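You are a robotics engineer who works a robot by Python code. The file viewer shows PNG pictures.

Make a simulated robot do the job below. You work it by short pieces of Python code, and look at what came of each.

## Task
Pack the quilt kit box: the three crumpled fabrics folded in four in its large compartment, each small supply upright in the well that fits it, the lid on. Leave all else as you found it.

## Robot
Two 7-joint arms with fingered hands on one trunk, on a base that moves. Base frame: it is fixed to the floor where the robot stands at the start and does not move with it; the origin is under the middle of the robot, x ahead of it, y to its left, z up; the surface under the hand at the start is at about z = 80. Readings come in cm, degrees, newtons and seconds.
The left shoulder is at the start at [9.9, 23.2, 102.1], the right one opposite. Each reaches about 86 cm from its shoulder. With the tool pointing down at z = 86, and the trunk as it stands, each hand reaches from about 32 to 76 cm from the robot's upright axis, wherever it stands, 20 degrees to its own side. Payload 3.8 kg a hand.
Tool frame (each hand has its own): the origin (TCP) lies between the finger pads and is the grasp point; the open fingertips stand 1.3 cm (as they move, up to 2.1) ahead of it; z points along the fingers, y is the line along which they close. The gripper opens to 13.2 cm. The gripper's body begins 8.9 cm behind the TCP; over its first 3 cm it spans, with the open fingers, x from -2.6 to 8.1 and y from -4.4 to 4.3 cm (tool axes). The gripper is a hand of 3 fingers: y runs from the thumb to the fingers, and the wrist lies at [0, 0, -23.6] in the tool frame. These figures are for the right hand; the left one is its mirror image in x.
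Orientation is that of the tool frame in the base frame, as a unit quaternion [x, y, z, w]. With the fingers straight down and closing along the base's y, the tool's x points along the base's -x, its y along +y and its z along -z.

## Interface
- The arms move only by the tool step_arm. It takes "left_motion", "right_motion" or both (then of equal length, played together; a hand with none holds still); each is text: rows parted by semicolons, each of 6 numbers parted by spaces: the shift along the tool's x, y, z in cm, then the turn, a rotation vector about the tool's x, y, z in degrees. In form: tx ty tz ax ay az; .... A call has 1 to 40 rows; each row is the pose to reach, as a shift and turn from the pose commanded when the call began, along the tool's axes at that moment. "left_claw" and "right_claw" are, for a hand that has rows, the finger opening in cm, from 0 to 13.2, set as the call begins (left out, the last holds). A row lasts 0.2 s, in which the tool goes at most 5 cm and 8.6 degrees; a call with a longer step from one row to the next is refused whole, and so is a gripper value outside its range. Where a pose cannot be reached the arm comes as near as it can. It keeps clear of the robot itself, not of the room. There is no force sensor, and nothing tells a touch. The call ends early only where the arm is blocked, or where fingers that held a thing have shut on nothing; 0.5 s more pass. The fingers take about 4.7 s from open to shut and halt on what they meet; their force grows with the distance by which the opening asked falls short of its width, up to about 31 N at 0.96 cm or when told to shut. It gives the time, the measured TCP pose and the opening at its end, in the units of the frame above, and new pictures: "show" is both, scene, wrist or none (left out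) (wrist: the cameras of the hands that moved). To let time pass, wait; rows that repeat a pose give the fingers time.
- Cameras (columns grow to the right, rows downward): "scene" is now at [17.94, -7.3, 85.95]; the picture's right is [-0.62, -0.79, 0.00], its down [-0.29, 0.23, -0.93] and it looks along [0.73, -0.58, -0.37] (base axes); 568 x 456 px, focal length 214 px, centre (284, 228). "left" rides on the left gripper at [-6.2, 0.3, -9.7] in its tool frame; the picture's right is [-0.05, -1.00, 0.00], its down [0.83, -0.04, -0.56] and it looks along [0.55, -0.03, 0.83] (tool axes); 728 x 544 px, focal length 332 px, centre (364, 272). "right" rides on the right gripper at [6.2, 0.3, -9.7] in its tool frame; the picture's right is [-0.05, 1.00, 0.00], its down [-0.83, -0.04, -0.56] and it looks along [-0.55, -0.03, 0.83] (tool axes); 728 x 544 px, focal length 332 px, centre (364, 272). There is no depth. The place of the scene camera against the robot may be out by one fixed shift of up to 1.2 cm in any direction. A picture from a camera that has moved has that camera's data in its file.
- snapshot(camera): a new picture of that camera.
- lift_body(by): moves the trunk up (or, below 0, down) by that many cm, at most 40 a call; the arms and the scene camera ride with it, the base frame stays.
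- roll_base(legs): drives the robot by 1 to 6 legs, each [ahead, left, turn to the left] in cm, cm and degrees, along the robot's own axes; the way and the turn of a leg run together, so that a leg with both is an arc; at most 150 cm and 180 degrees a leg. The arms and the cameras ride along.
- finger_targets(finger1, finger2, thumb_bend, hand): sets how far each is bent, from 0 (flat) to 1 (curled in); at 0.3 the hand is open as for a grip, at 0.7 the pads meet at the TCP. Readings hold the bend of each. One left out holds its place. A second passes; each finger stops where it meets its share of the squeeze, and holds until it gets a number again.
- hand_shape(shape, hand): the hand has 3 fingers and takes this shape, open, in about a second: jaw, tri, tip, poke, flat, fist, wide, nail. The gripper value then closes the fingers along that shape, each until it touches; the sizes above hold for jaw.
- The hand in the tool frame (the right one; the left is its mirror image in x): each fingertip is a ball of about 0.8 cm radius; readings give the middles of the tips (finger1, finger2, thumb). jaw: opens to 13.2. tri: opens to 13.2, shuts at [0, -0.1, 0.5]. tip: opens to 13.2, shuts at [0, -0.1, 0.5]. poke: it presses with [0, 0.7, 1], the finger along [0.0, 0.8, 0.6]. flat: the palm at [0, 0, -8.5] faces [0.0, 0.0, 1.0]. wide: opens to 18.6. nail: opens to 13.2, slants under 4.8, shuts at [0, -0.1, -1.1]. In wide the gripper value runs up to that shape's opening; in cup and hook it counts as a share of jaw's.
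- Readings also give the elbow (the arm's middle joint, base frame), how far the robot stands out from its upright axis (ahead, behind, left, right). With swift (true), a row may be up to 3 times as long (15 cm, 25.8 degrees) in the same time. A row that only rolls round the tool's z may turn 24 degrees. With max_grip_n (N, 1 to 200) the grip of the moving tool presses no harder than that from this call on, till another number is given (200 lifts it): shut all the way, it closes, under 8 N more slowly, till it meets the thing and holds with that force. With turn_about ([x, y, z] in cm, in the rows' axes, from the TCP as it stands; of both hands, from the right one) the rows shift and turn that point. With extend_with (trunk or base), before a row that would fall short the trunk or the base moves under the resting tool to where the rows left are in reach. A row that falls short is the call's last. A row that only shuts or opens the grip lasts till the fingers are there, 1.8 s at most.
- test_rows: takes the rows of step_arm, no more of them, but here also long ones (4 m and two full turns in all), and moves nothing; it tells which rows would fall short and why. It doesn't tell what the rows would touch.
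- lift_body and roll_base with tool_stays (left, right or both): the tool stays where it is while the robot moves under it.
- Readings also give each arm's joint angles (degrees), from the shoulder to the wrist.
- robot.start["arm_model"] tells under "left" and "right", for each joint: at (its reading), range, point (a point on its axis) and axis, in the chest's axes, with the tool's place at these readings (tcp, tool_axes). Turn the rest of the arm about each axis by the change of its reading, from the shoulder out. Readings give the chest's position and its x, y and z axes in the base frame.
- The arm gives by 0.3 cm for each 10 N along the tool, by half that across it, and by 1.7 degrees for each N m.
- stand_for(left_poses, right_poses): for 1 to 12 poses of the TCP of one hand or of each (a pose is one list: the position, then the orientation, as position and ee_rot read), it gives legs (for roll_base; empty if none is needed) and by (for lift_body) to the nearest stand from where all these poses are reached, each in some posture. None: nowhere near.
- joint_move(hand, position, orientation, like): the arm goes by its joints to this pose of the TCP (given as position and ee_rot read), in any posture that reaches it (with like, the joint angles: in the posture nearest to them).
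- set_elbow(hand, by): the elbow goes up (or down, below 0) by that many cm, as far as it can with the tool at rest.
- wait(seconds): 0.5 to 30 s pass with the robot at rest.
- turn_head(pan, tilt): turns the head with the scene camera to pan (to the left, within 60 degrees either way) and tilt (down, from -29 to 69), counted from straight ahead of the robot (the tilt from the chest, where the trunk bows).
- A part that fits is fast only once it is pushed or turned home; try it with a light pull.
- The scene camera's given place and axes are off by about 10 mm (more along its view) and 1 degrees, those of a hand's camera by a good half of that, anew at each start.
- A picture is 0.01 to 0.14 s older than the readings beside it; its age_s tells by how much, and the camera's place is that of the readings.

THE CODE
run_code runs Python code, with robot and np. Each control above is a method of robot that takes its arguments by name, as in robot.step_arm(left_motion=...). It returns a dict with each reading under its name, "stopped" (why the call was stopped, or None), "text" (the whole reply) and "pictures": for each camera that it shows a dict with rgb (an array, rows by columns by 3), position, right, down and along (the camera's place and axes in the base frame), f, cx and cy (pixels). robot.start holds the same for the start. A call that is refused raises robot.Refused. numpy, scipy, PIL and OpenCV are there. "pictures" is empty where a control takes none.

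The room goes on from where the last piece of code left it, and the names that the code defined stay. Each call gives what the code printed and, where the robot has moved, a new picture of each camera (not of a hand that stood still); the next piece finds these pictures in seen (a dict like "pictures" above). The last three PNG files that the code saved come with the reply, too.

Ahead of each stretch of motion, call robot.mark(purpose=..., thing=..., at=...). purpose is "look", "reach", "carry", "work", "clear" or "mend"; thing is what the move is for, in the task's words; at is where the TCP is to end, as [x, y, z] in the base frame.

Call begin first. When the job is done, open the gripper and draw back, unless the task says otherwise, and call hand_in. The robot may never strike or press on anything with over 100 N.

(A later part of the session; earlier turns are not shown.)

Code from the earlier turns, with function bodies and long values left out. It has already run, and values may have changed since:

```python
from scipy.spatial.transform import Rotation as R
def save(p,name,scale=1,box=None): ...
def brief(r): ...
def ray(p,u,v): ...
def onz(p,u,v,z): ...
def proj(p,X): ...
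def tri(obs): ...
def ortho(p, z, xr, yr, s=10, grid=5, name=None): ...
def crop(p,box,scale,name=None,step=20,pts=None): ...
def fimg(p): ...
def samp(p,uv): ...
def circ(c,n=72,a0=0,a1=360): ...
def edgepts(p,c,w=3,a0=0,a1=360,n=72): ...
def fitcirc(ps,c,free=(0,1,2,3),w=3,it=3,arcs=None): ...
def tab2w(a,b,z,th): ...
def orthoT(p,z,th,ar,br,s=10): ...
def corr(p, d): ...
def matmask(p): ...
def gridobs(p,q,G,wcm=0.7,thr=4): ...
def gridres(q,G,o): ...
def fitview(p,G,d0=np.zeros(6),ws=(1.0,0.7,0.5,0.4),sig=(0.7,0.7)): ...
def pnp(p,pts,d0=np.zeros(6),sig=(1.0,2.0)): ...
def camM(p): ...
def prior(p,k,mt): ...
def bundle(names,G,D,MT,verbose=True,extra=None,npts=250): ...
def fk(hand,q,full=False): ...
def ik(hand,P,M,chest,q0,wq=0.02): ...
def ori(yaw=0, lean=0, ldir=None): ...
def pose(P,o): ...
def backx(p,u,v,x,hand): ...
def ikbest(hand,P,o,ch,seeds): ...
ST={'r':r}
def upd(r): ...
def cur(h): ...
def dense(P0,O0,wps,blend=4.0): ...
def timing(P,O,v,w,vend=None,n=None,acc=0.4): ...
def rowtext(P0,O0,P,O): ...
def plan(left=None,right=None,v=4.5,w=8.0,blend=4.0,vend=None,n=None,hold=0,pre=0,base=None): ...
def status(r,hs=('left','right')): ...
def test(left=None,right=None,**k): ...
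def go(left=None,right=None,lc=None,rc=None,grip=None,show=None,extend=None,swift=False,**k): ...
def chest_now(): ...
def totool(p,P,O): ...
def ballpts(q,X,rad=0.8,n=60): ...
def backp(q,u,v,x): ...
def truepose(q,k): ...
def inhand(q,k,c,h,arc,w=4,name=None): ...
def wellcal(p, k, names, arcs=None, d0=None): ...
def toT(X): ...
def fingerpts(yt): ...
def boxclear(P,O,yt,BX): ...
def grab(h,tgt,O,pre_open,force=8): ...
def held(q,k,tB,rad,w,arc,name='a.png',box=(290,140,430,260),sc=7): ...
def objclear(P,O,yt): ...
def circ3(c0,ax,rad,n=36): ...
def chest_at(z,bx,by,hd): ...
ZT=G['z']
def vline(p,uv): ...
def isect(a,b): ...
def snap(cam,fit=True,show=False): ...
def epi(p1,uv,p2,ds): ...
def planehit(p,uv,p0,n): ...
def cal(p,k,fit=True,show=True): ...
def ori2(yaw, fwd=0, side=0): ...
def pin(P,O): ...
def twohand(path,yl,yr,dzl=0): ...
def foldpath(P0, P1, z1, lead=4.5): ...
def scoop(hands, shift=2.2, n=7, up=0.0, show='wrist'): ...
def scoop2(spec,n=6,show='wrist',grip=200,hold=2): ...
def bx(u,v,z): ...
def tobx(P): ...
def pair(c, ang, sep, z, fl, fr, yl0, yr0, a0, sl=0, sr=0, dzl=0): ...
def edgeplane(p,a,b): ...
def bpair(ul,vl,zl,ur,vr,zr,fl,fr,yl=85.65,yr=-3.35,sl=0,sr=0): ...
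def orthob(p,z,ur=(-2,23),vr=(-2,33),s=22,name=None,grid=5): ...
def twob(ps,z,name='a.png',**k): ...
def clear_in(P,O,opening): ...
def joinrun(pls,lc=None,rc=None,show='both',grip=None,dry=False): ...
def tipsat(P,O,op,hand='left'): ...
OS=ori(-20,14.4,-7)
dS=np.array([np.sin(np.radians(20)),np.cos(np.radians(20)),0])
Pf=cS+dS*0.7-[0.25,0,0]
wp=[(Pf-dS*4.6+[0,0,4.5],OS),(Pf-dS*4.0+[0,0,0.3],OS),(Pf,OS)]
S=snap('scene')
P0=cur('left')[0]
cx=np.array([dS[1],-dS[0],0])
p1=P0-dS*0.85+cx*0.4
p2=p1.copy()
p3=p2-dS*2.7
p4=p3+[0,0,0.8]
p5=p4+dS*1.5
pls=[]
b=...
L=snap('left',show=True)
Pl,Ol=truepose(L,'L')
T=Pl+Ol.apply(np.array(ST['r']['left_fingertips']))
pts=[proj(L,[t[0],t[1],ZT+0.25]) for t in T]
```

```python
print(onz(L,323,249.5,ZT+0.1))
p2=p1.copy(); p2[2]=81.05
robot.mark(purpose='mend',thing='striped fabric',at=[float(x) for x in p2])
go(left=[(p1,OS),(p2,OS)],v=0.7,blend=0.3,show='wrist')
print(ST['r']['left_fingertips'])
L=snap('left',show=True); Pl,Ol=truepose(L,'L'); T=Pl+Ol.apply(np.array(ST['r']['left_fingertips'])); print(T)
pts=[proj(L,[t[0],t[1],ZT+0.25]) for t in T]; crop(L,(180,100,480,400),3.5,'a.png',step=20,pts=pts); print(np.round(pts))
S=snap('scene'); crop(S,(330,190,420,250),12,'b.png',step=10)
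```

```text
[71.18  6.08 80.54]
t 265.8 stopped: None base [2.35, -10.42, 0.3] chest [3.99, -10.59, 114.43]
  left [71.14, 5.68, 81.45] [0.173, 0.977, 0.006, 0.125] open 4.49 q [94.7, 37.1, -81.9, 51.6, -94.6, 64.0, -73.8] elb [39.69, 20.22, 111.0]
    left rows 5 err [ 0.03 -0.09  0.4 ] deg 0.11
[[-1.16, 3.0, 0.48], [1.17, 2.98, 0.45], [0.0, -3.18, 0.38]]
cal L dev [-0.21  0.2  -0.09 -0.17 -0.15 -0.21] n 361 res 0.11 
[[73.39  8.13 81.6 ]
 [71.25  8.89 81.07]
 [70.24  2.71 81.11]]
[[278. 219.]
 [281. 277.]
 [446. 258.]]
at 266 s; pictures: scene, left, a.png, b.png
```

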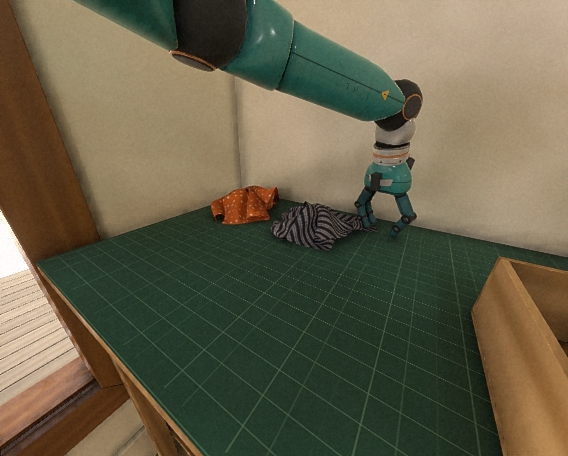

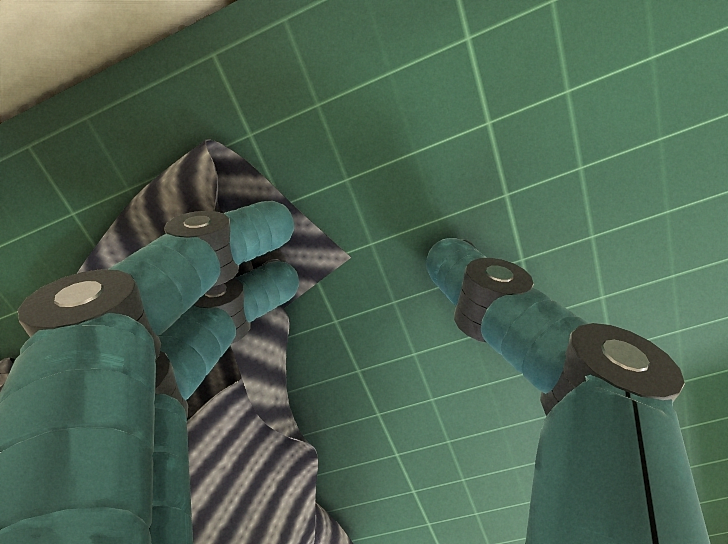

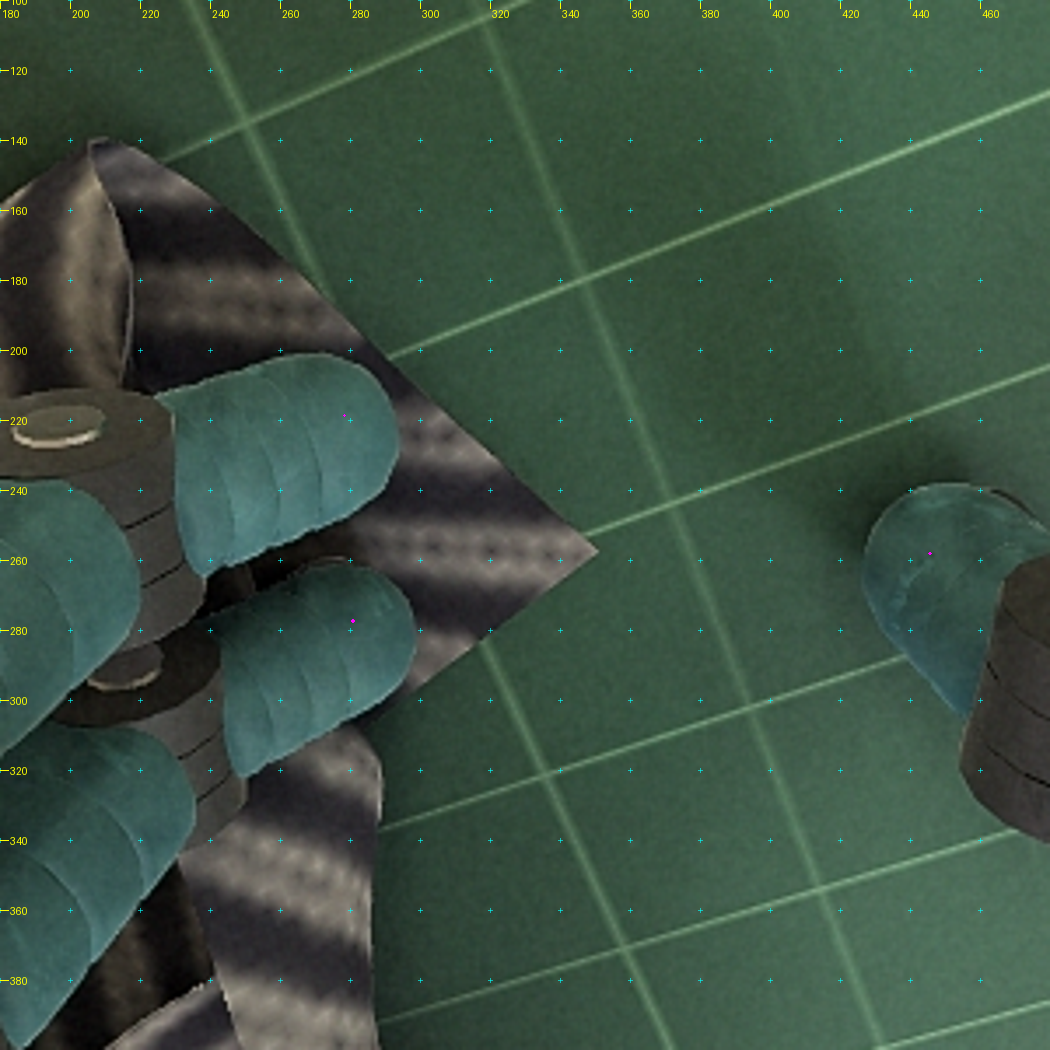

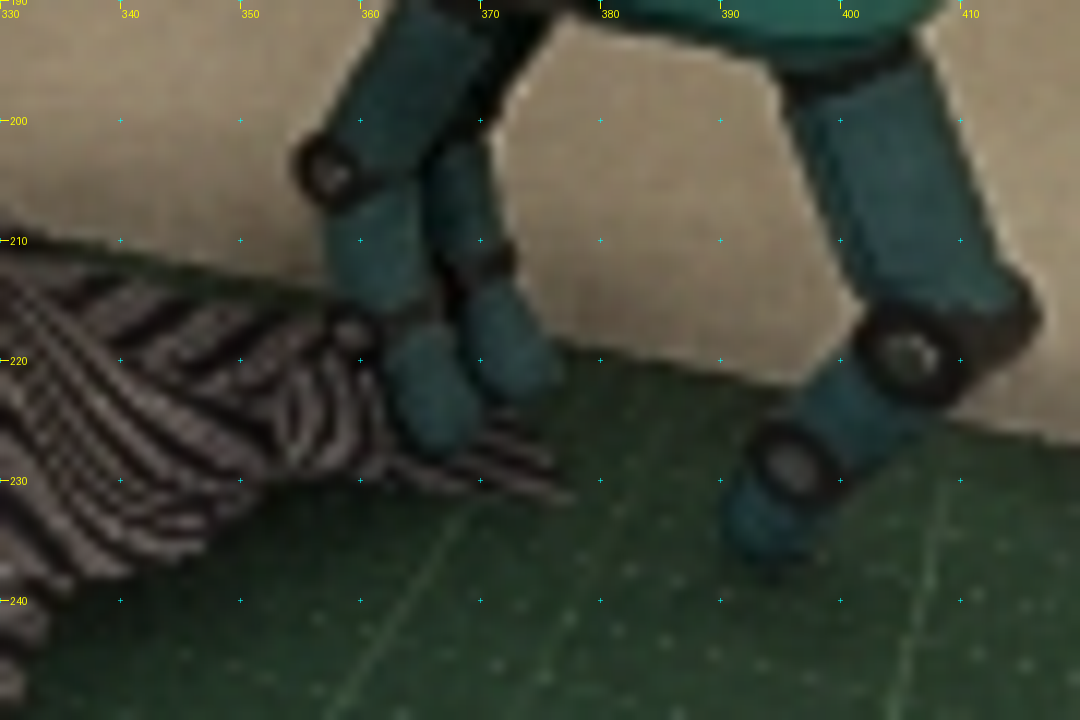

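```python
def rel(h,deltas,show='wrist',claw=None,grip=None):
    O=cur(h)[1]; rows=[O.inv().apply(np.array(d,float)) for d in deltas]
    a={h+'_motion':'; '.join(f'{t[0]:.3f} {t[1]:.3f} {t[2]:.3f} 0 0 0' for t in rows)}
    if claw is not None: a[h+'_claw']=claw
    if grip: a['max_grip_n']=grip
    r=upd(robot.step_arm(**a,show=show)); status(r,[h]); print(r[h+'_fingertips']); return r
robot.mark(purpose='work',thing='striped fabric',at=[float(x) for x in cur('left')[0]-dS*2.7])
rel('left',[-dS*2.7*(i+1)/4+np.array([0,0,0.08]) for i in range(4)])
L=snap('left',show=True); Pl,Ol=truepose(L,'L'); T=Pl+Ol.apply(np.array(ST['r']['left_fingertips'])); print(T)
pts=[proj(L,[t[0],t[1],ZT+0.25]) for t in T]; crop(L,(160,100,480,400),3.3,'a.png',step=20,pts=pts); print(np.round(pts))
```

```text
t 267.1 stopped: None base [2.35, -10.42, 0.3] chest [4.01, -10.56, 114.41]
  left [70.29, 3.32, 81.39] [0.171, 0.977, 0.005, 0.125] open 4.37 q [95.4, 36.0, -82.5, 54.2, -95.8, 64.3, -69.5] elb [39.9, 19.49, 111.09]
[[-1.16, 3.0, 0.48], [1.17, 2.98, 0.45], [0.06, -2.95, 0.39]]
cal L dev [-0.14  0.16 -0.13 -0.28 -0.11 -0.21] n 382 res 0.19 
[[72.57  5.84 81.58]
 [70.44  6.6  81.05]
 [69.46  0.65 81.08]]
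[[278. 219.]
 [281. 278.]
 [439. 260.]]
at 267 s; pictures: scene, left, a.png
```

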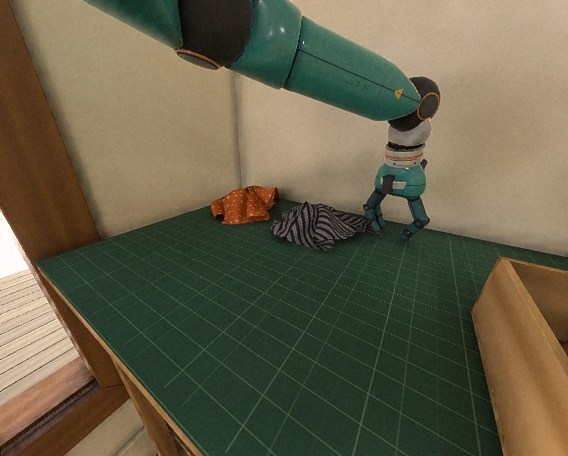

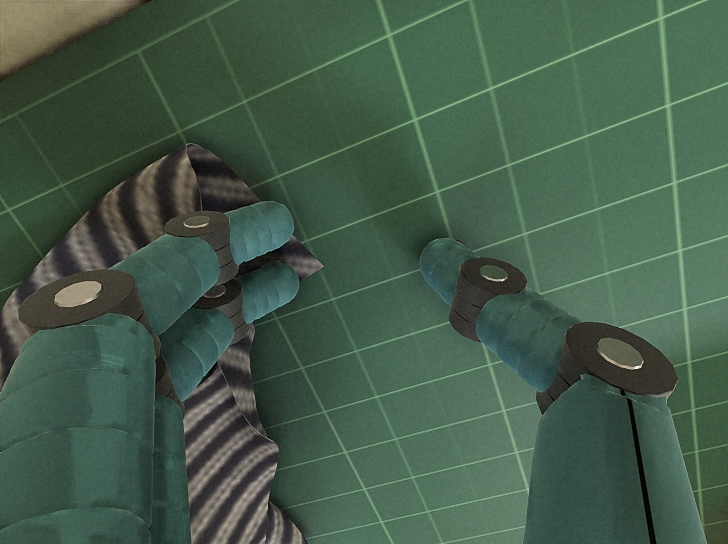

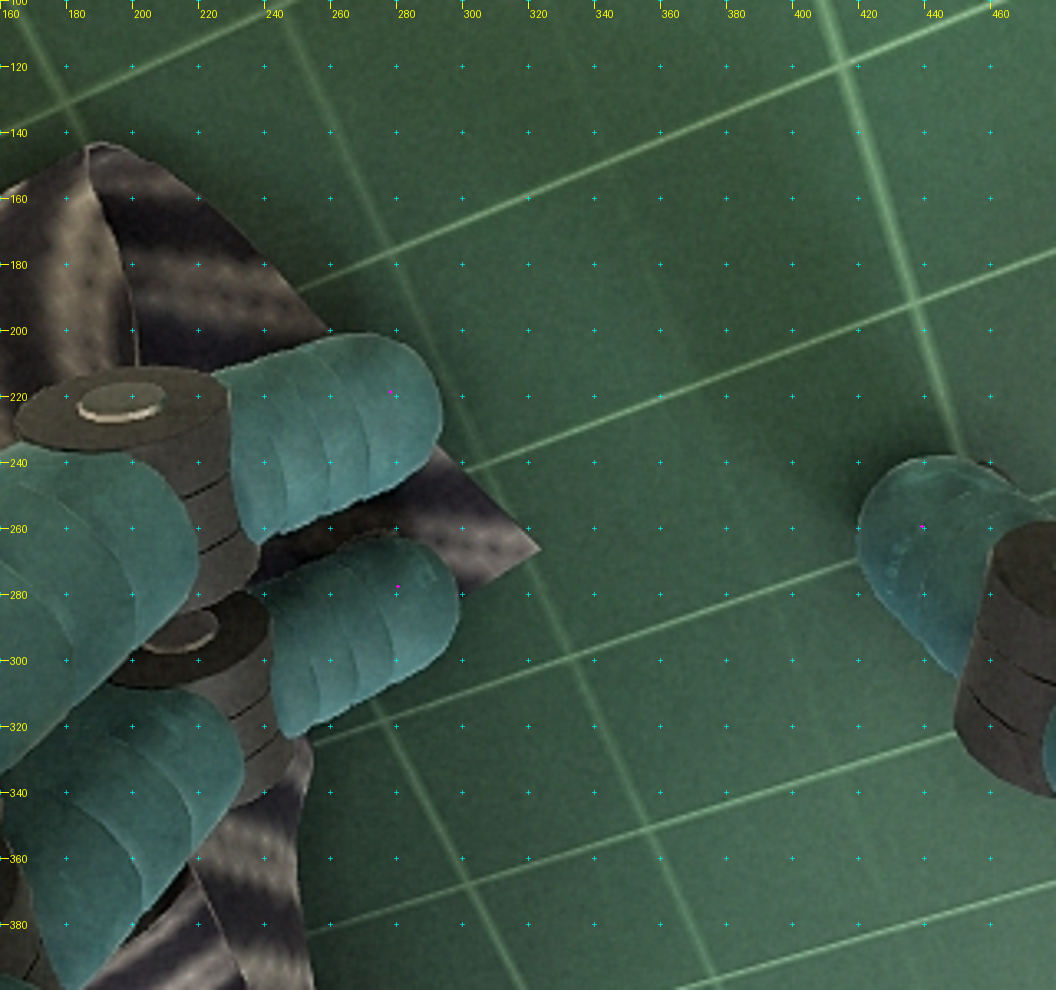

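```python
robot.mark(purpose='work',thing='striped fabric',at=[float(x) for x in cur('left')[0]+dS*3.3])
up=np.array([0,0,1.0])
# commanded z is 81.13 now
rel('left',[up*0.6,up*1.1+dS*0.4,up*1.15+dS*1.8,up*1.1+dS*3.1,up*0.7+dS*3.3,up*0.3+dS*3.3],show='none')
L=snap('left'); crop(L,(160,100,480,400),3.3,'a.png',step=20)
Pl,Ol=truepose(L,'L'); T=Pl+Ol.apply(np.array(ST['r']['left_fingertips'])); print(T)
```

```text
t 268.7 stopped: None base [2.35, -10.42, 0.3] chest [4.06, -10.6, 114.43]
  left [71.36, 6.3, 81.45] [0.172, 0.977, 0.006, 0.123] open 4.52 q [94.7, 37.3, -81.6, 50.8, -94.4, 64.2, -74.8] elb [39.69, 20.3, 111.01]
[[-1.16, 3.0, 0.48], [1.23, 3.18, 0.58], [-0.04, -3.2, 0.37]]
[[73.63  8.75 81.66]
 [71.53  9.72 81.  ]
 [70.51  3.29 81.19]]
at 269 s; pictures: scene, left, a.png
```

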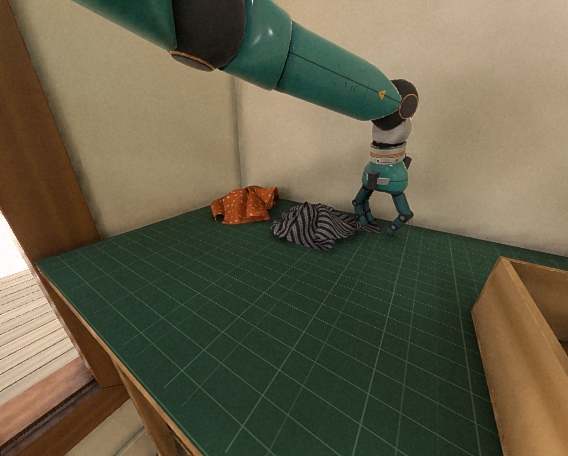

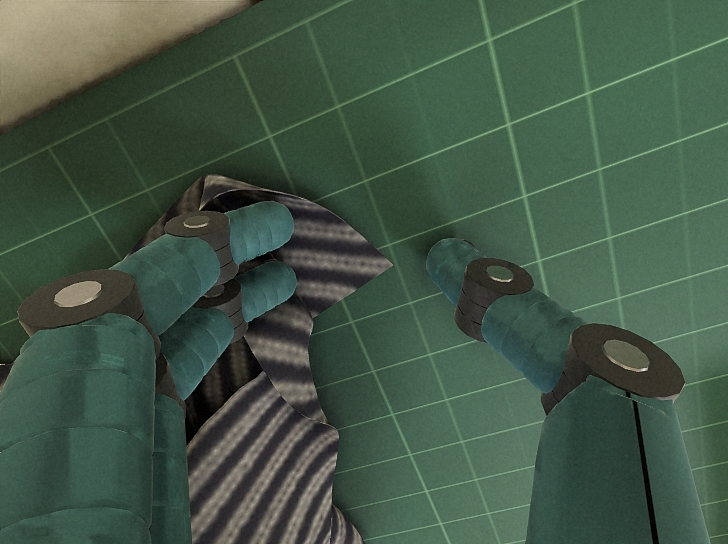

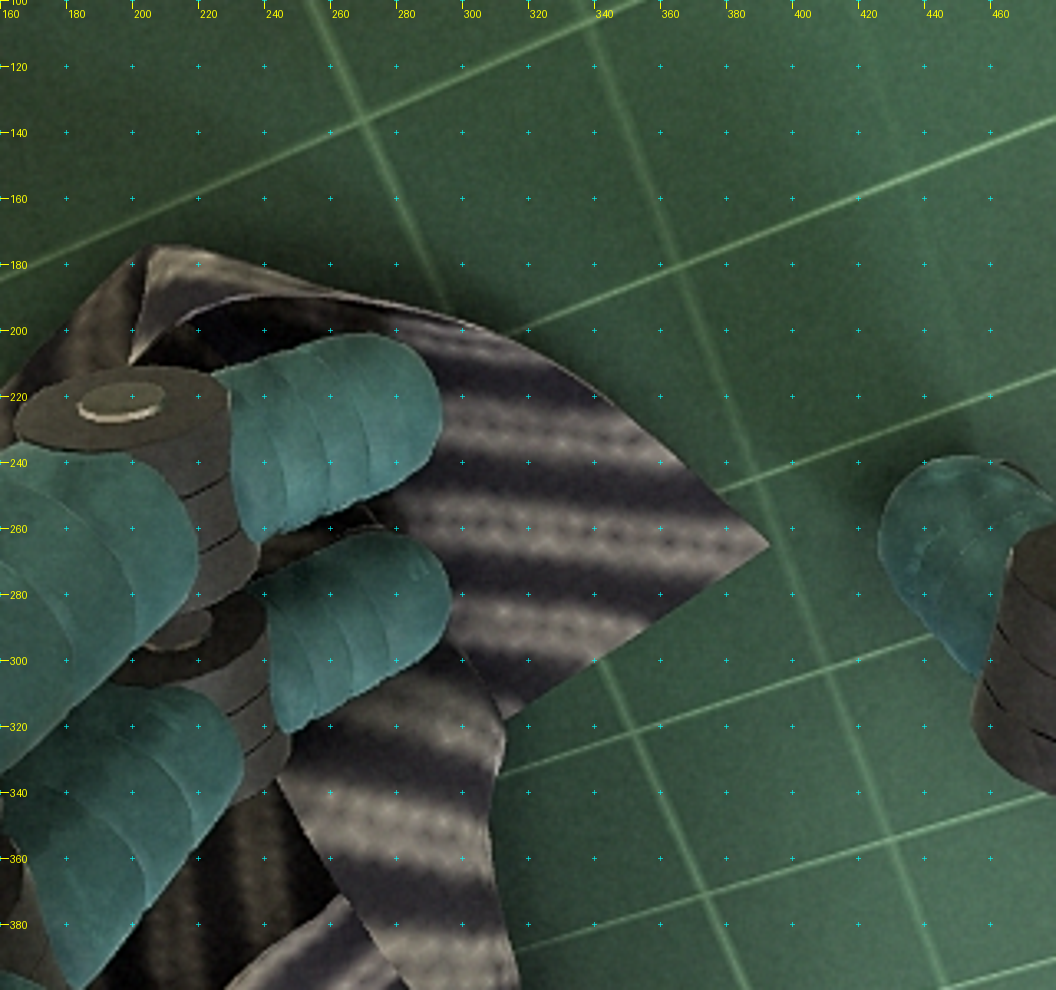

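```python
rel('left',[-up*0.2,-up*0.2,-up*0.2,-up*0.2],claw=7.0,show='none')
L=snap('left'); crop(L,(160,100,520,400),3.0,'a.png',step=20)
```

```text
t 269.9 stopped: None base [2.35, -10.42, 0.3] chest [4.04, -10.61, 114.42]
  left [71.36, 6.29, 81.41] [0.173, 0.977, 0.004, 0.124] open 7.29 q [94.6, 37.3, -81.5, 50.7, -94.2, 64.1, -75.0] elb [39.7, 20.42, 110.99]
[[-1.23, 4.32, 0.53], [1.25, 4.31, 0.65], [0.03, -4.76, 0.27]]
at 270 s; pictures: scene, left, a.png
```

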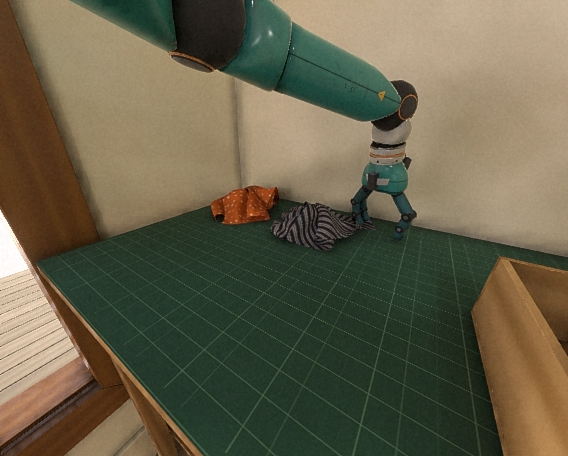

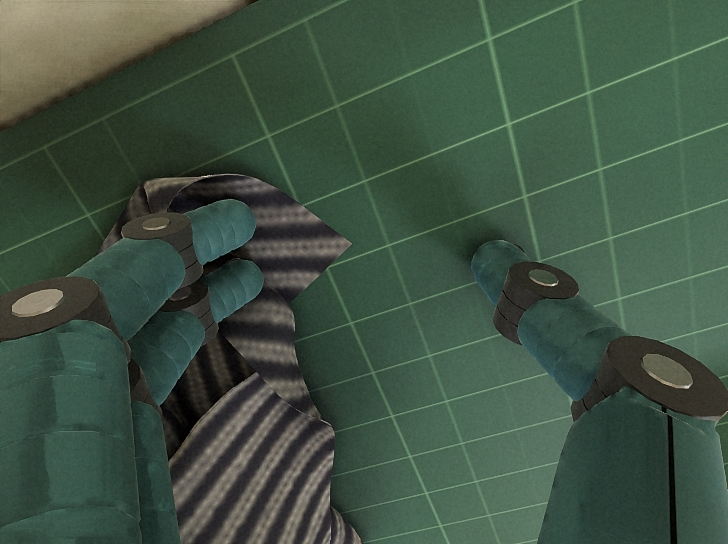

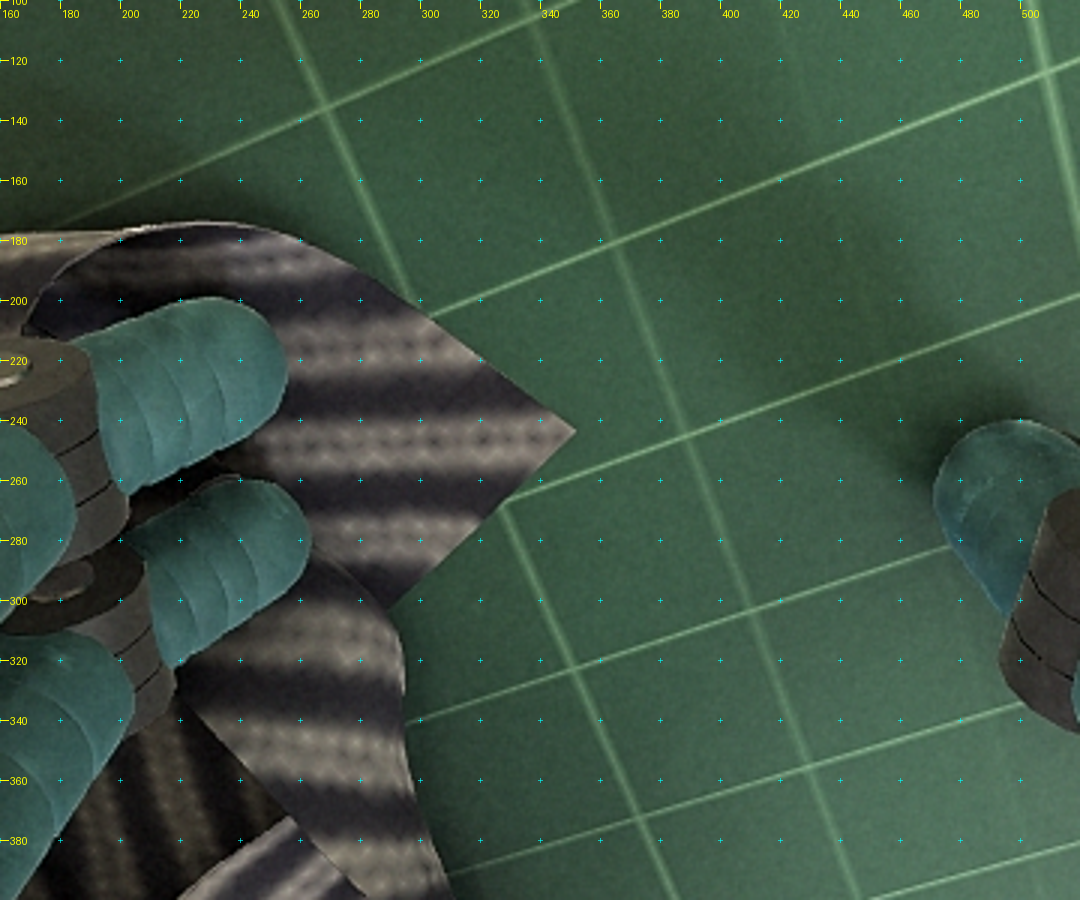

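```python
off=truepose(L,'L')[0]-cur('left')[0]; print(off)
fpt=onz(L,259,268,ZT+0.15); cpt=onz(L,352,243,ZT+0.1); print(fpt,cpt,np.linalg.norm(fpt-cpt))
OS2=ori(-20,14,1)
op=3.6; t0=tipsat(np.zeros(3),OS2,op); print(t0.round(2))
Pp=fpt-t0[1]-off; Pp[2]=80.68-t0[:,2].min()   # just touching
print(Pp,cur('left')[0], tipsat(Pp+off,OS2,op).round(2))
P0=cur('left')[0]
robot.mark(purpose='reach',thing='striped fabric',at=[float(x) for x in Pp])
mid=(P0+Pp)/2+up*1.1
pls=[{'left':(np.array([P0+up*0.9,P0+up*1.1,mid,mid,Pp+up*1.1,Pp+up*1.0,Pp+up*0.9]),R.concatenate([OS,OS,OS2,OS2,OS2,OS2,OS2]))}]
joinrun(pls,lc=op,show='wrist')
L=snap('left'); Pl,Ol=truepose(L,'L'); T=Pl+Ol.apply(np.array(ST['r']['left_fingertips'])); print(T)
pts=[proj(L,[t[0],t[1],ZT+0.15]) for t in T]; crop(L,(200,130,500,400),3.5,'a.png',step=20,pts=pts); print(np.round(pts))
```

```text
[0.08 0.03 0.18]
[72.06 10.17 80.59] [71.98  6.47 80.54] 3.707592618840026
[[ 2.09  2.08  0.02]
 [-0.1   2.9  -0.53]
 [-0.76 -2.49 -0.7 ]]
[72.08  7.24 81.38] [71.36  6.29 81.41] [[74.25  9.35 81.57]
 [72.06 10.17 81.03]
 [71.4   4.78 80.86]]
t 271.6 stopped: None base [2.35, -10.42, 0.3] chest [4.06, -10.61, 114.42]
  left [72.02, 7.26, 82.12] [0.17, 0.978, 0.026, 0.118] open 3.59 q [95.9, 36.0, -82.3, 47.4, -94.6, 66.0, -76.2] elb [39.88, 19.51, 111.38]
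    left rows 7 err [-0.06  0.02 -0.16]
[[74.15  9.3  82.4 ]
 [71.95 10.05 81.75]
 [71.29  4.75 81.83]]
[[297. 213.]
 [299. 269.]
 [430. 252.]]
at 272 s; pictures: scene, left, a.png
```

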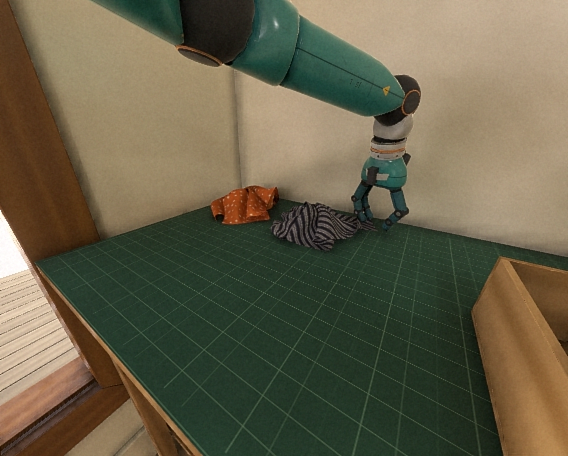

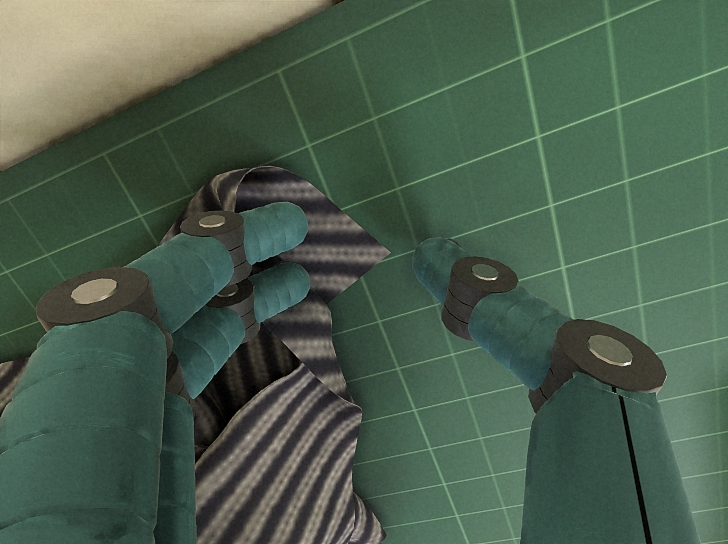

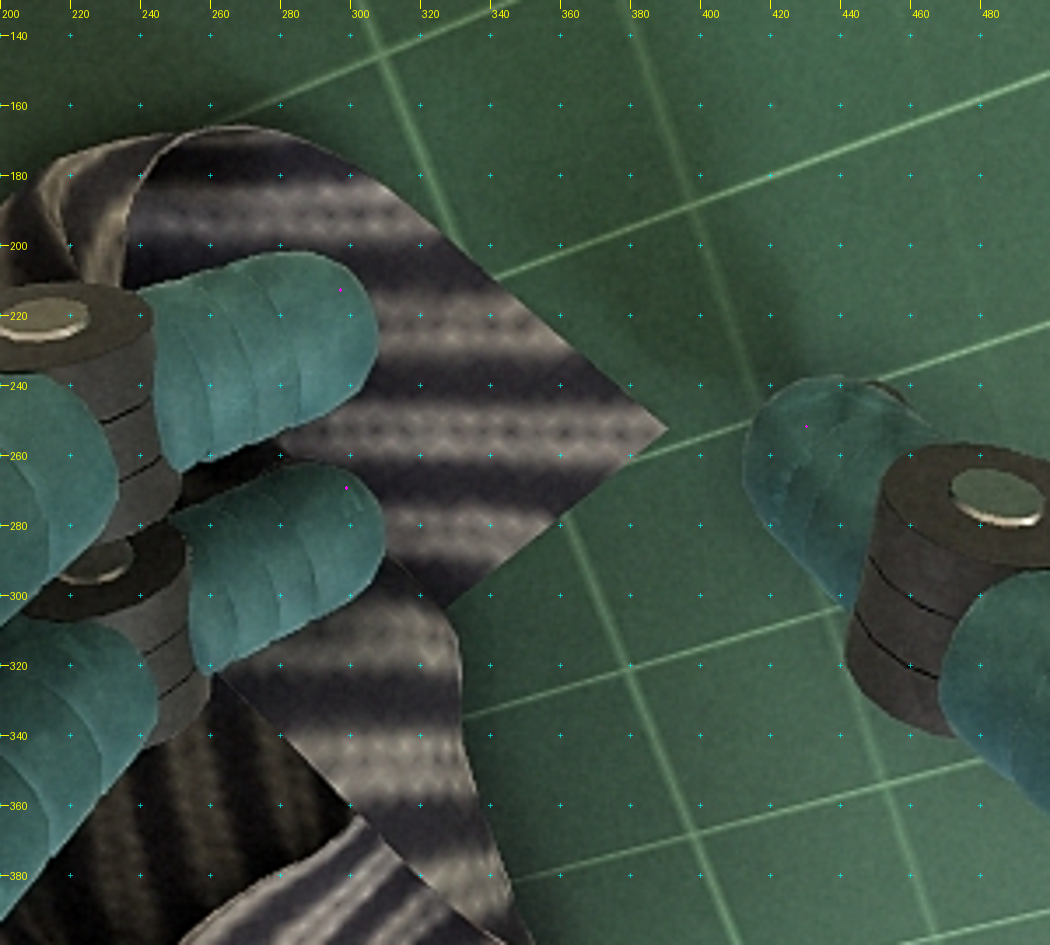

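```python
robot.mark(purpose='reach',thing='striped fabric',at=[72.4,8.4,81.3])
rel('left',[-up*0.6,-up*1.1],show='none')
r=scoop2({'left':(1.2,0.03)},n=7,show='wrist')
```

```text
t 272.5 stopped: None base [2.34, -10.43, 0.3] chest [3.97, -10.59, 114.43]
  left [71.96, 7.09, 81.44] [0.171, 0.978, 0.023, 0.119] open 3.63 q [95.2, 35.3, -82.1, 46.5, -94.5, 65.2, -76.7] elb [39.88, 19.21, 110.9]
[[-1.22, 2.59, 0.46], [1.19, 2.52, 0.58], [0.04, -2.53, 0.32]]
t 274.8 stopped: None base [2.35, -10.42, 0.3] chest [3.99, -10.57, 114.42]
  left [72.56, 8.58, 81.53] [0.171, 0.978, 0.029, 0.119] open 0.0 q [95.1, 35.4, -82.0, 44.2, -94.3, 65.3, -79.1] elb [39.9, 19.31, 110.87]
[[-1.19, 0.31, 0.79], [1.21, 0.54, 0.61], [0.06, -0.5, 0.55]]
at 275 s; pictures: scene, left
```

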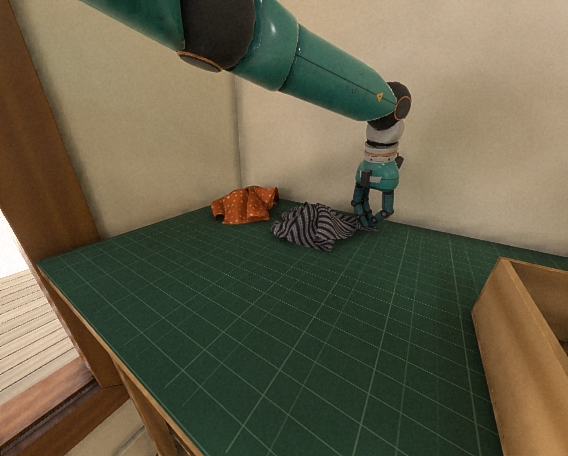

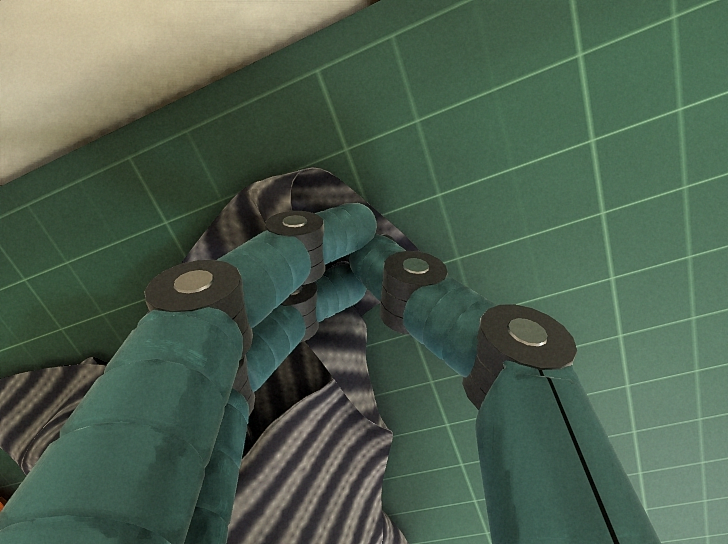

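```python
crop(seen['left'],(280,170,460,340),5,'a.png',step=0)
robot.mark(purpose='carry',thing='striped fabric',at=[72,7.8,84.5])
rel('left',[up*1.2,up*2.4-dS*0.3,up*3.4-dS*0.8],show='wrist')
```

```text
t 276.8 stopped: None base [2.35, -10.42, 0.3] chest [4.06, -10.56, 114.4]
  left [72.17, 7.62, 84.4] [0.171, 0.978, 0.026, 0.118] open 0.0 q [97.5, 37.6, -81.7, 48.9, -94.0, 68.0, -76.2] elb [39.9, 19.97, 112.6]
[[-1.16, -0.37, 0.15], [1.27, -0.21, 0.21], [0.0, 0.47, -0.11]]
at 277 s; pictures: scene, left, a.png
```

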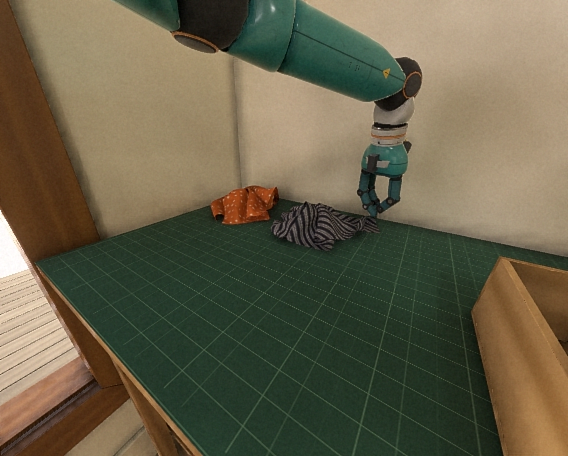

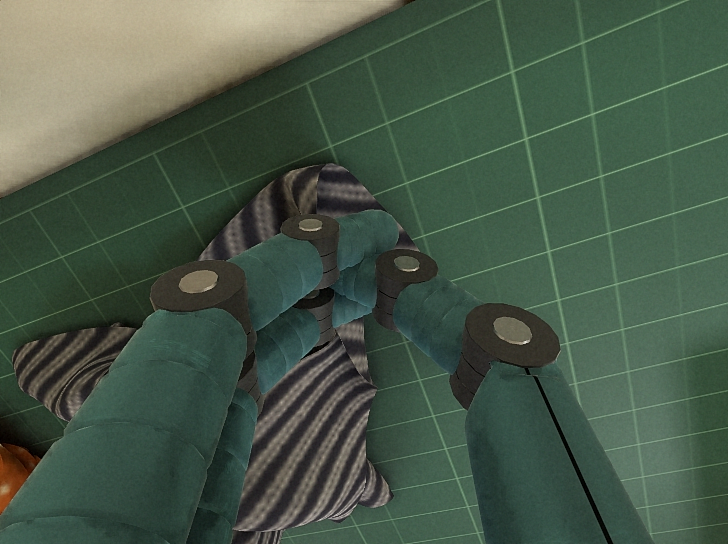

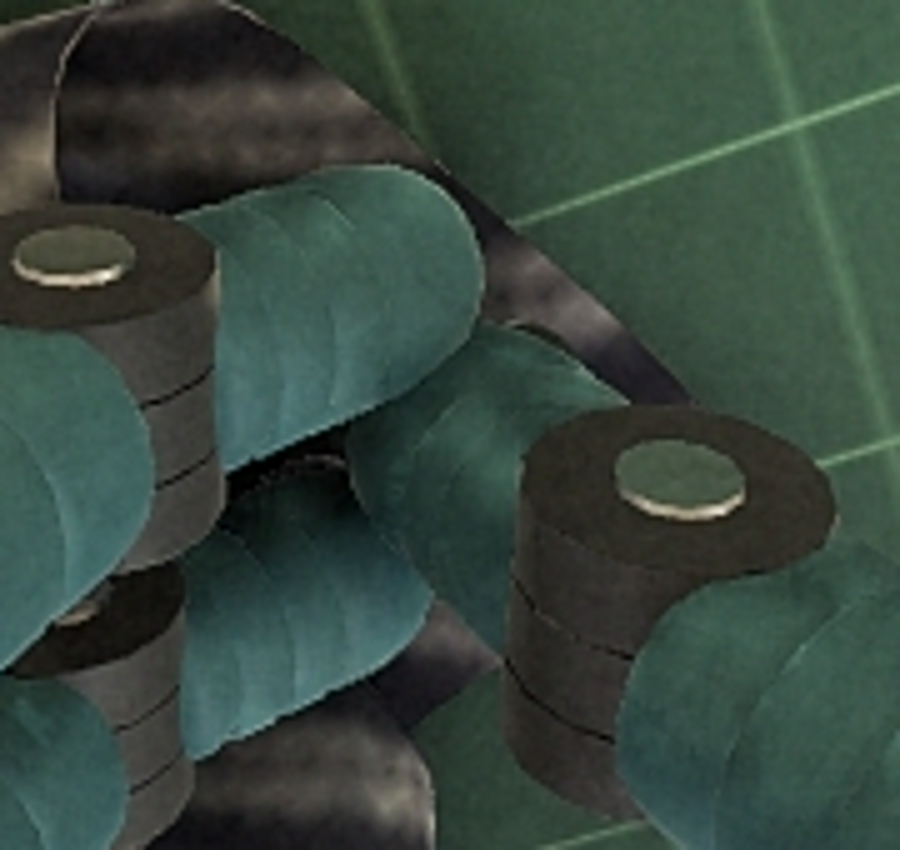

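```python
robot.mark(purpose='mend',thing='striped fabric',at=[71.7,6.5,85.5])
rel('left',[up*0.4-dS*0.4,up*0.8-dS*0.8,up*1.1-dS*1.2,up*1.1-dS*1.2,up*1.1-dS*1.2,up*1.1-dS*1.2],claw=4.0,show='wrist')
L=snap('left',show=True); S=snap('scene'); crop(L,(170,120,440,400),3.7,'a.png',step=20); crop(S,(330,195,400,245),16,'b.png',step=5)
```

```text
t 278.7 stopped: None base [2.35, -10.42, 0.3] chest [4.06, -10.56, 114.4]
  left [71.76, 6.57, 85.43] [0.171, 0.978, 0.026, 0.118] open 4.21 q [98.6, 37.9, -81.8, 51.1, -94.2, 69.1, -74.1] elb [40.01, 20.0, 113.3]
[[-1.19, 2.92, 0.47], [1.21, 2.91, 0.59], [-0.02, -2.98, 0.38]]
cal L dev [-0.11  0.21 -0.08 -0.19 -0.08 -0.17] n 592 res 0.05
at 279 s; pictures: scene, left, a.png, b.png
```

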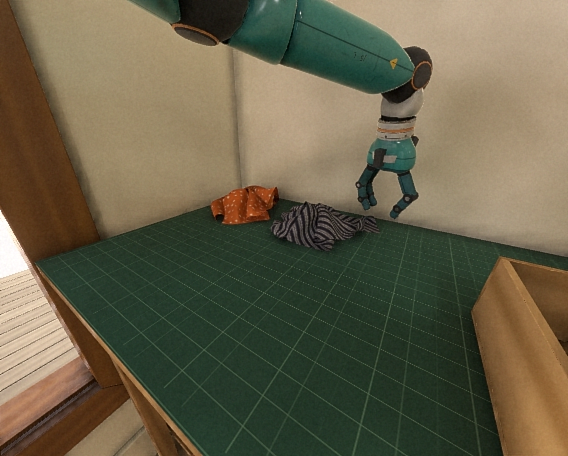

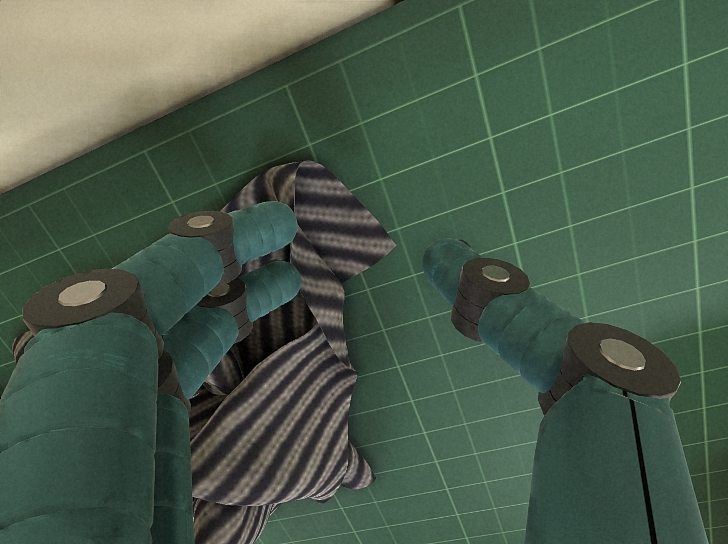

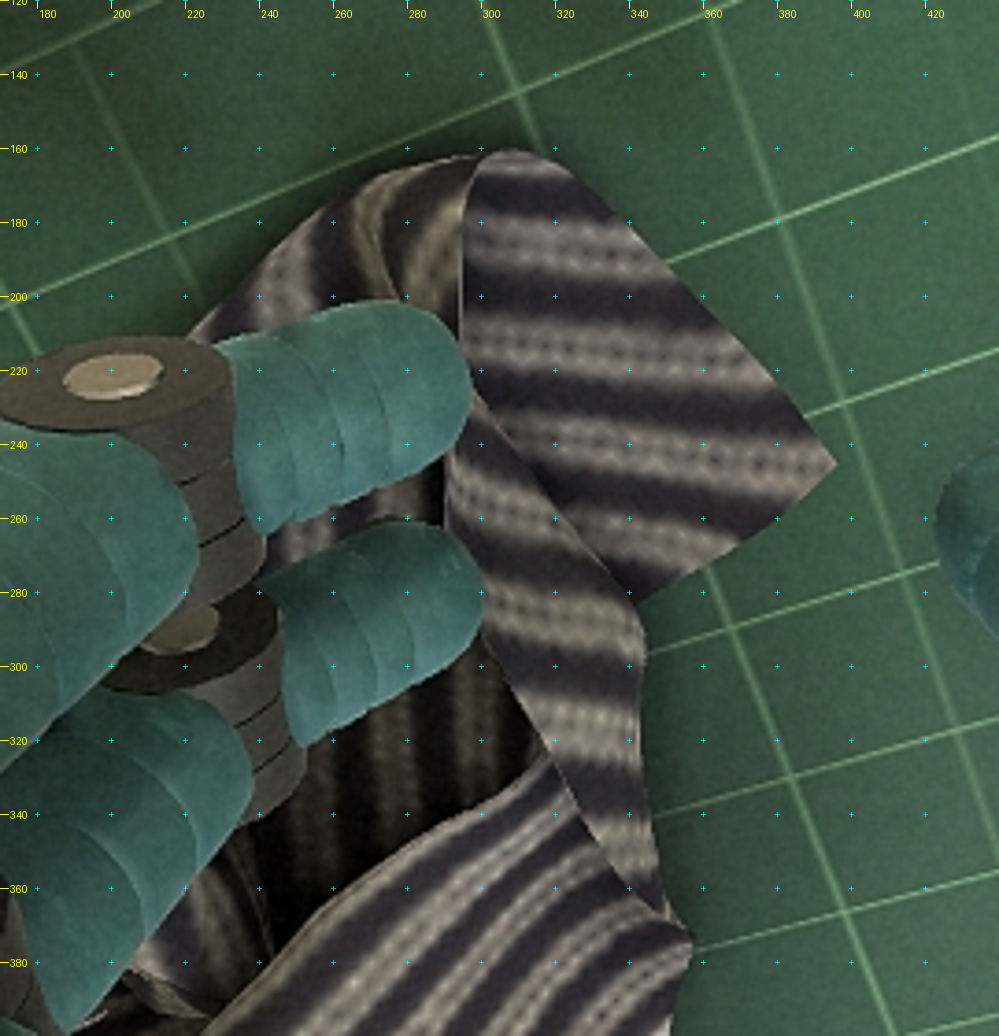

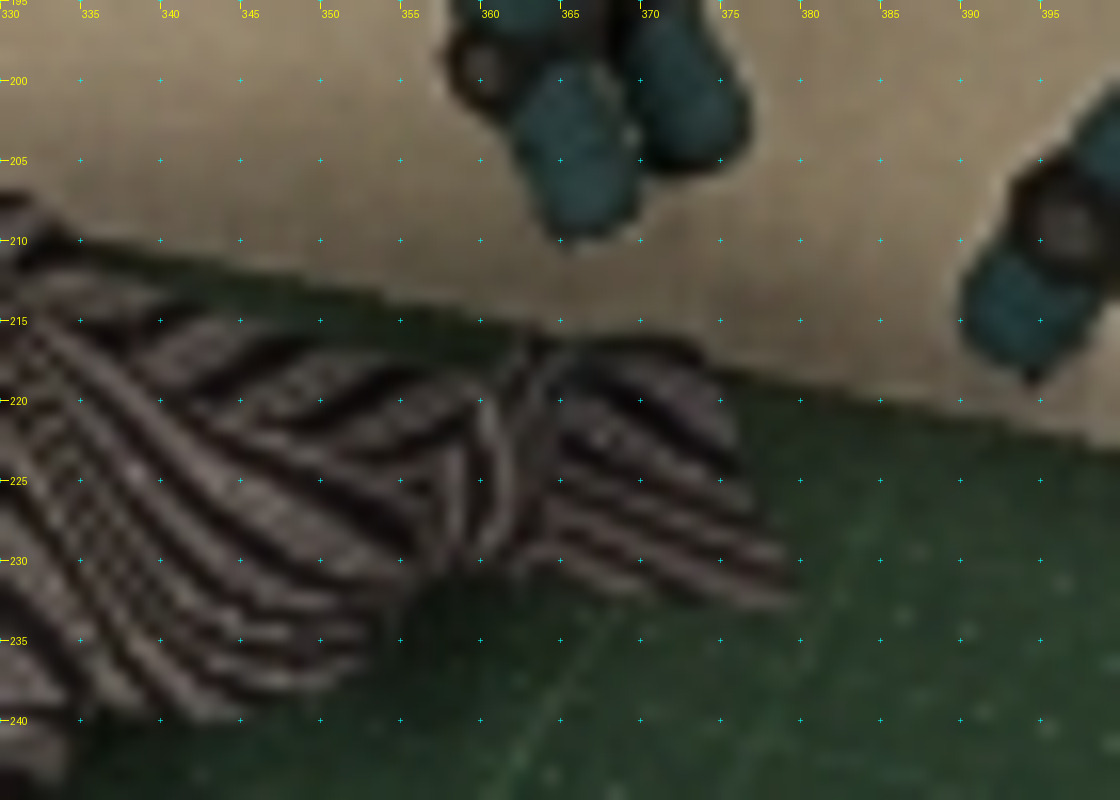

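```python
print(tri([(L,396,245),(S,379.5,232.5)]), tri([(L,305,161),(S,372,216.5)]))
o,n=edgeplane(L,(295,190),(291,255))
for uv in [(365,217),(363,217),(361,220),(358,223)]: print(uv,planehit(S,uv,o,n))
for uv in [(300,228),(320,255),(342,285)]: print('pleat',onz(L,*uv,81.0))
for uv in [(295,200),(291,255),(305,298),(350,365)]: print('edge',onz(L,*uv,82.5))
ortho(L,81.8,(62,80),(0,22),s=42,grid=2,name='a.png')
```

```text
(array([70.74,  5.55, 80.59]), [array([-1.2,  0.5]), array([0.3, 0.1])]) (array([75.6 ,  8.54, 82.02]), [array([-8.6,  4. ]), array([1.6, 0.7])])
(365, 217) [72.44  9.76 82.75]
(363, 217) [71.75 10.03 82.89]
(361, 220) [71.62 10.32 82.1 ]
(358, 223) [71.13 10.75 81.38]
pleat [72.89  9.68 81.  ]
pleat [71.35  9.18 81.  ]
pleat [69.55  8.62 81.  ]
edge [74.29  8.96 82.5 ]
edge [72.06 10.   82.5 ]
edge [69.9  10.11 82.5 ]
edge [65.84  9.16 82.5 ]
at 279 s; pictures: a.png
```

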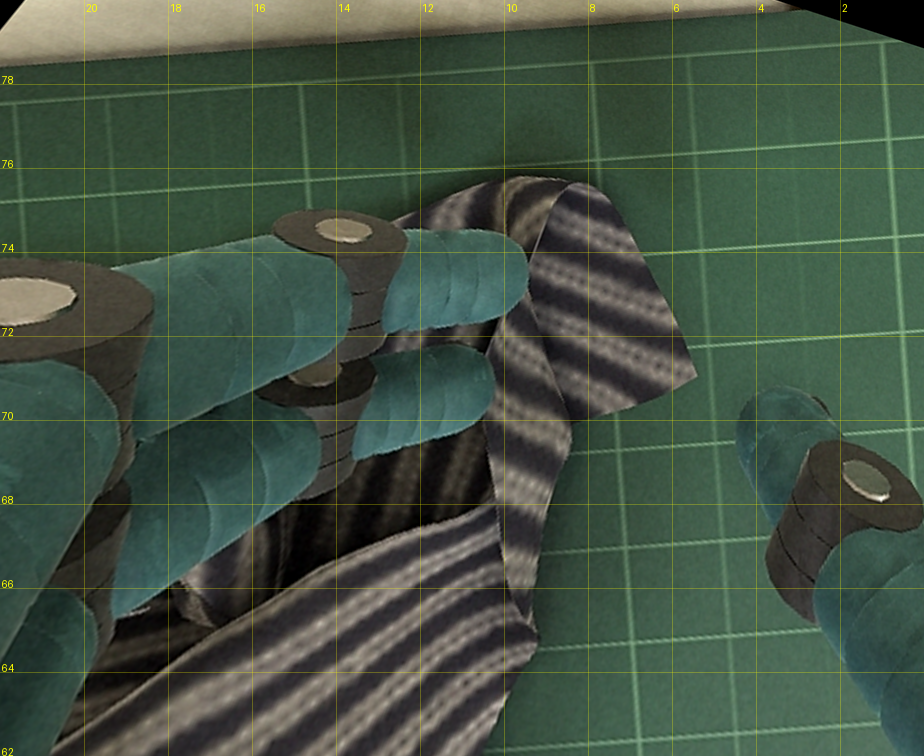

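```python
Pg=np.array([70.9,9.9,82.1])
robot.mark(purpose='reach',thing='striped fabric',at=[float(x) for x in Pg])
go(left=[(Pg+[0,-0.2,2.8],OS2),(Pg,OS2)],lc=3.0,v=1.5,blend=1.5)
r=upd(robot.step_arm(left_motion='0 0 0 0 0 0',left_claw=0,max_grip_n=200,show='wrist')); status(r,['left']); print(r['left_fingertips'])
```

```text
t 281.0 stopped: None base [2.35, -10.42, 0.3] chest [4.06, -10.56, 114.4]
  left [70.92, 9.95, 82.23] [0.17, 0.978, 0.023, 0.121] open 2.96 q [94.5, 42.1, -82.1, 55.0, -95.2, 65.2, -74.6] elb [39.09, 22.9, 111.81]
    left rows 6 err [0.02 0.05 0.13] deg 0.32
t 283.5 stopped: None base [2.35, -10.42, 0.3] chest [4.05, -10.57, 114.4]
  left [70.92, 9.91, 82.27] [0.171, 0.978, 0.022, 0.121] open 0.0 q [94.5, 42.1, -82.0, 55.0, -95.2, 65.2, -74.6] elb [39.09, 22.9, 111.81]
[[-1.23, 0.32, 0.52], [1.24, 0.24, 0.68], [0.0, -0.03, 0.26]]
at 284 s; pictures: scene, left
```

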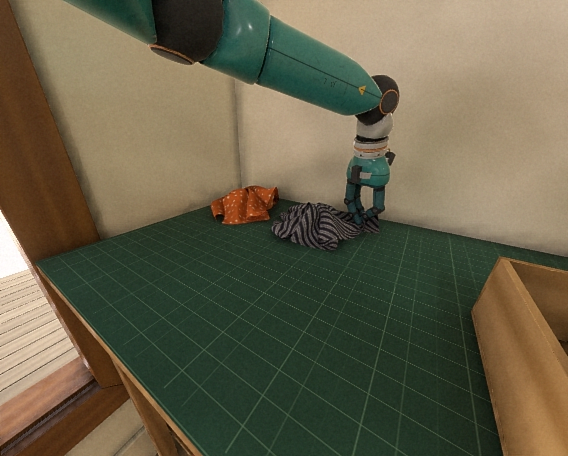

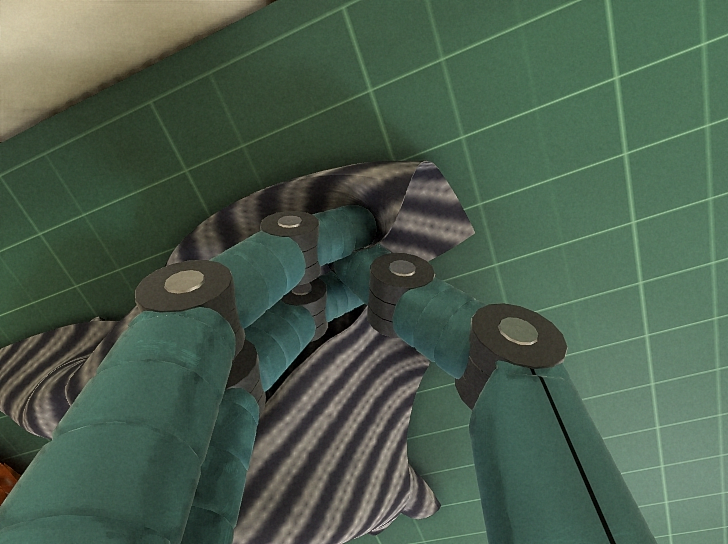

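```python
crop(seen['left'],(280,140,500,380),4.5,'a.png',step=0)
robot.mark(purpose='carry',thing='striped fabric',at=[69.5,9.7,86.5])
go(left=[([70.7,9.9,84.5],OS2),([69.5,9.7,86.5],OS2)],v=1.8,blend=1.5,show='both'); print(ST['r']['left_fingertips'])
crop(seen['scene'],(300,170,420,260),9,'b.png',step=0)
```

```text
t 285.1 stopped: None base [2.35, -10.43, 0.3] chest [4.06, -10.57, 114.4]
  left [69.48, 9.73, 86.47] [0.174, 0.977, 0.026, 0.118] open 0.0 q [97.6, 46.9, -81.6, 63.7, -95.0, 69.3, -70.8] elb [38.6, 24.79, 114.39]
    left rows 5 err [-0.02  0.03 -0.03] deg 0.41
[[-1.23, 0.41, 0.5], [1.24, 0.24, 0.68], [0.01, 0.09, 0.27]]
at 285 s; pictures: scene, left, a.png, b.png
```

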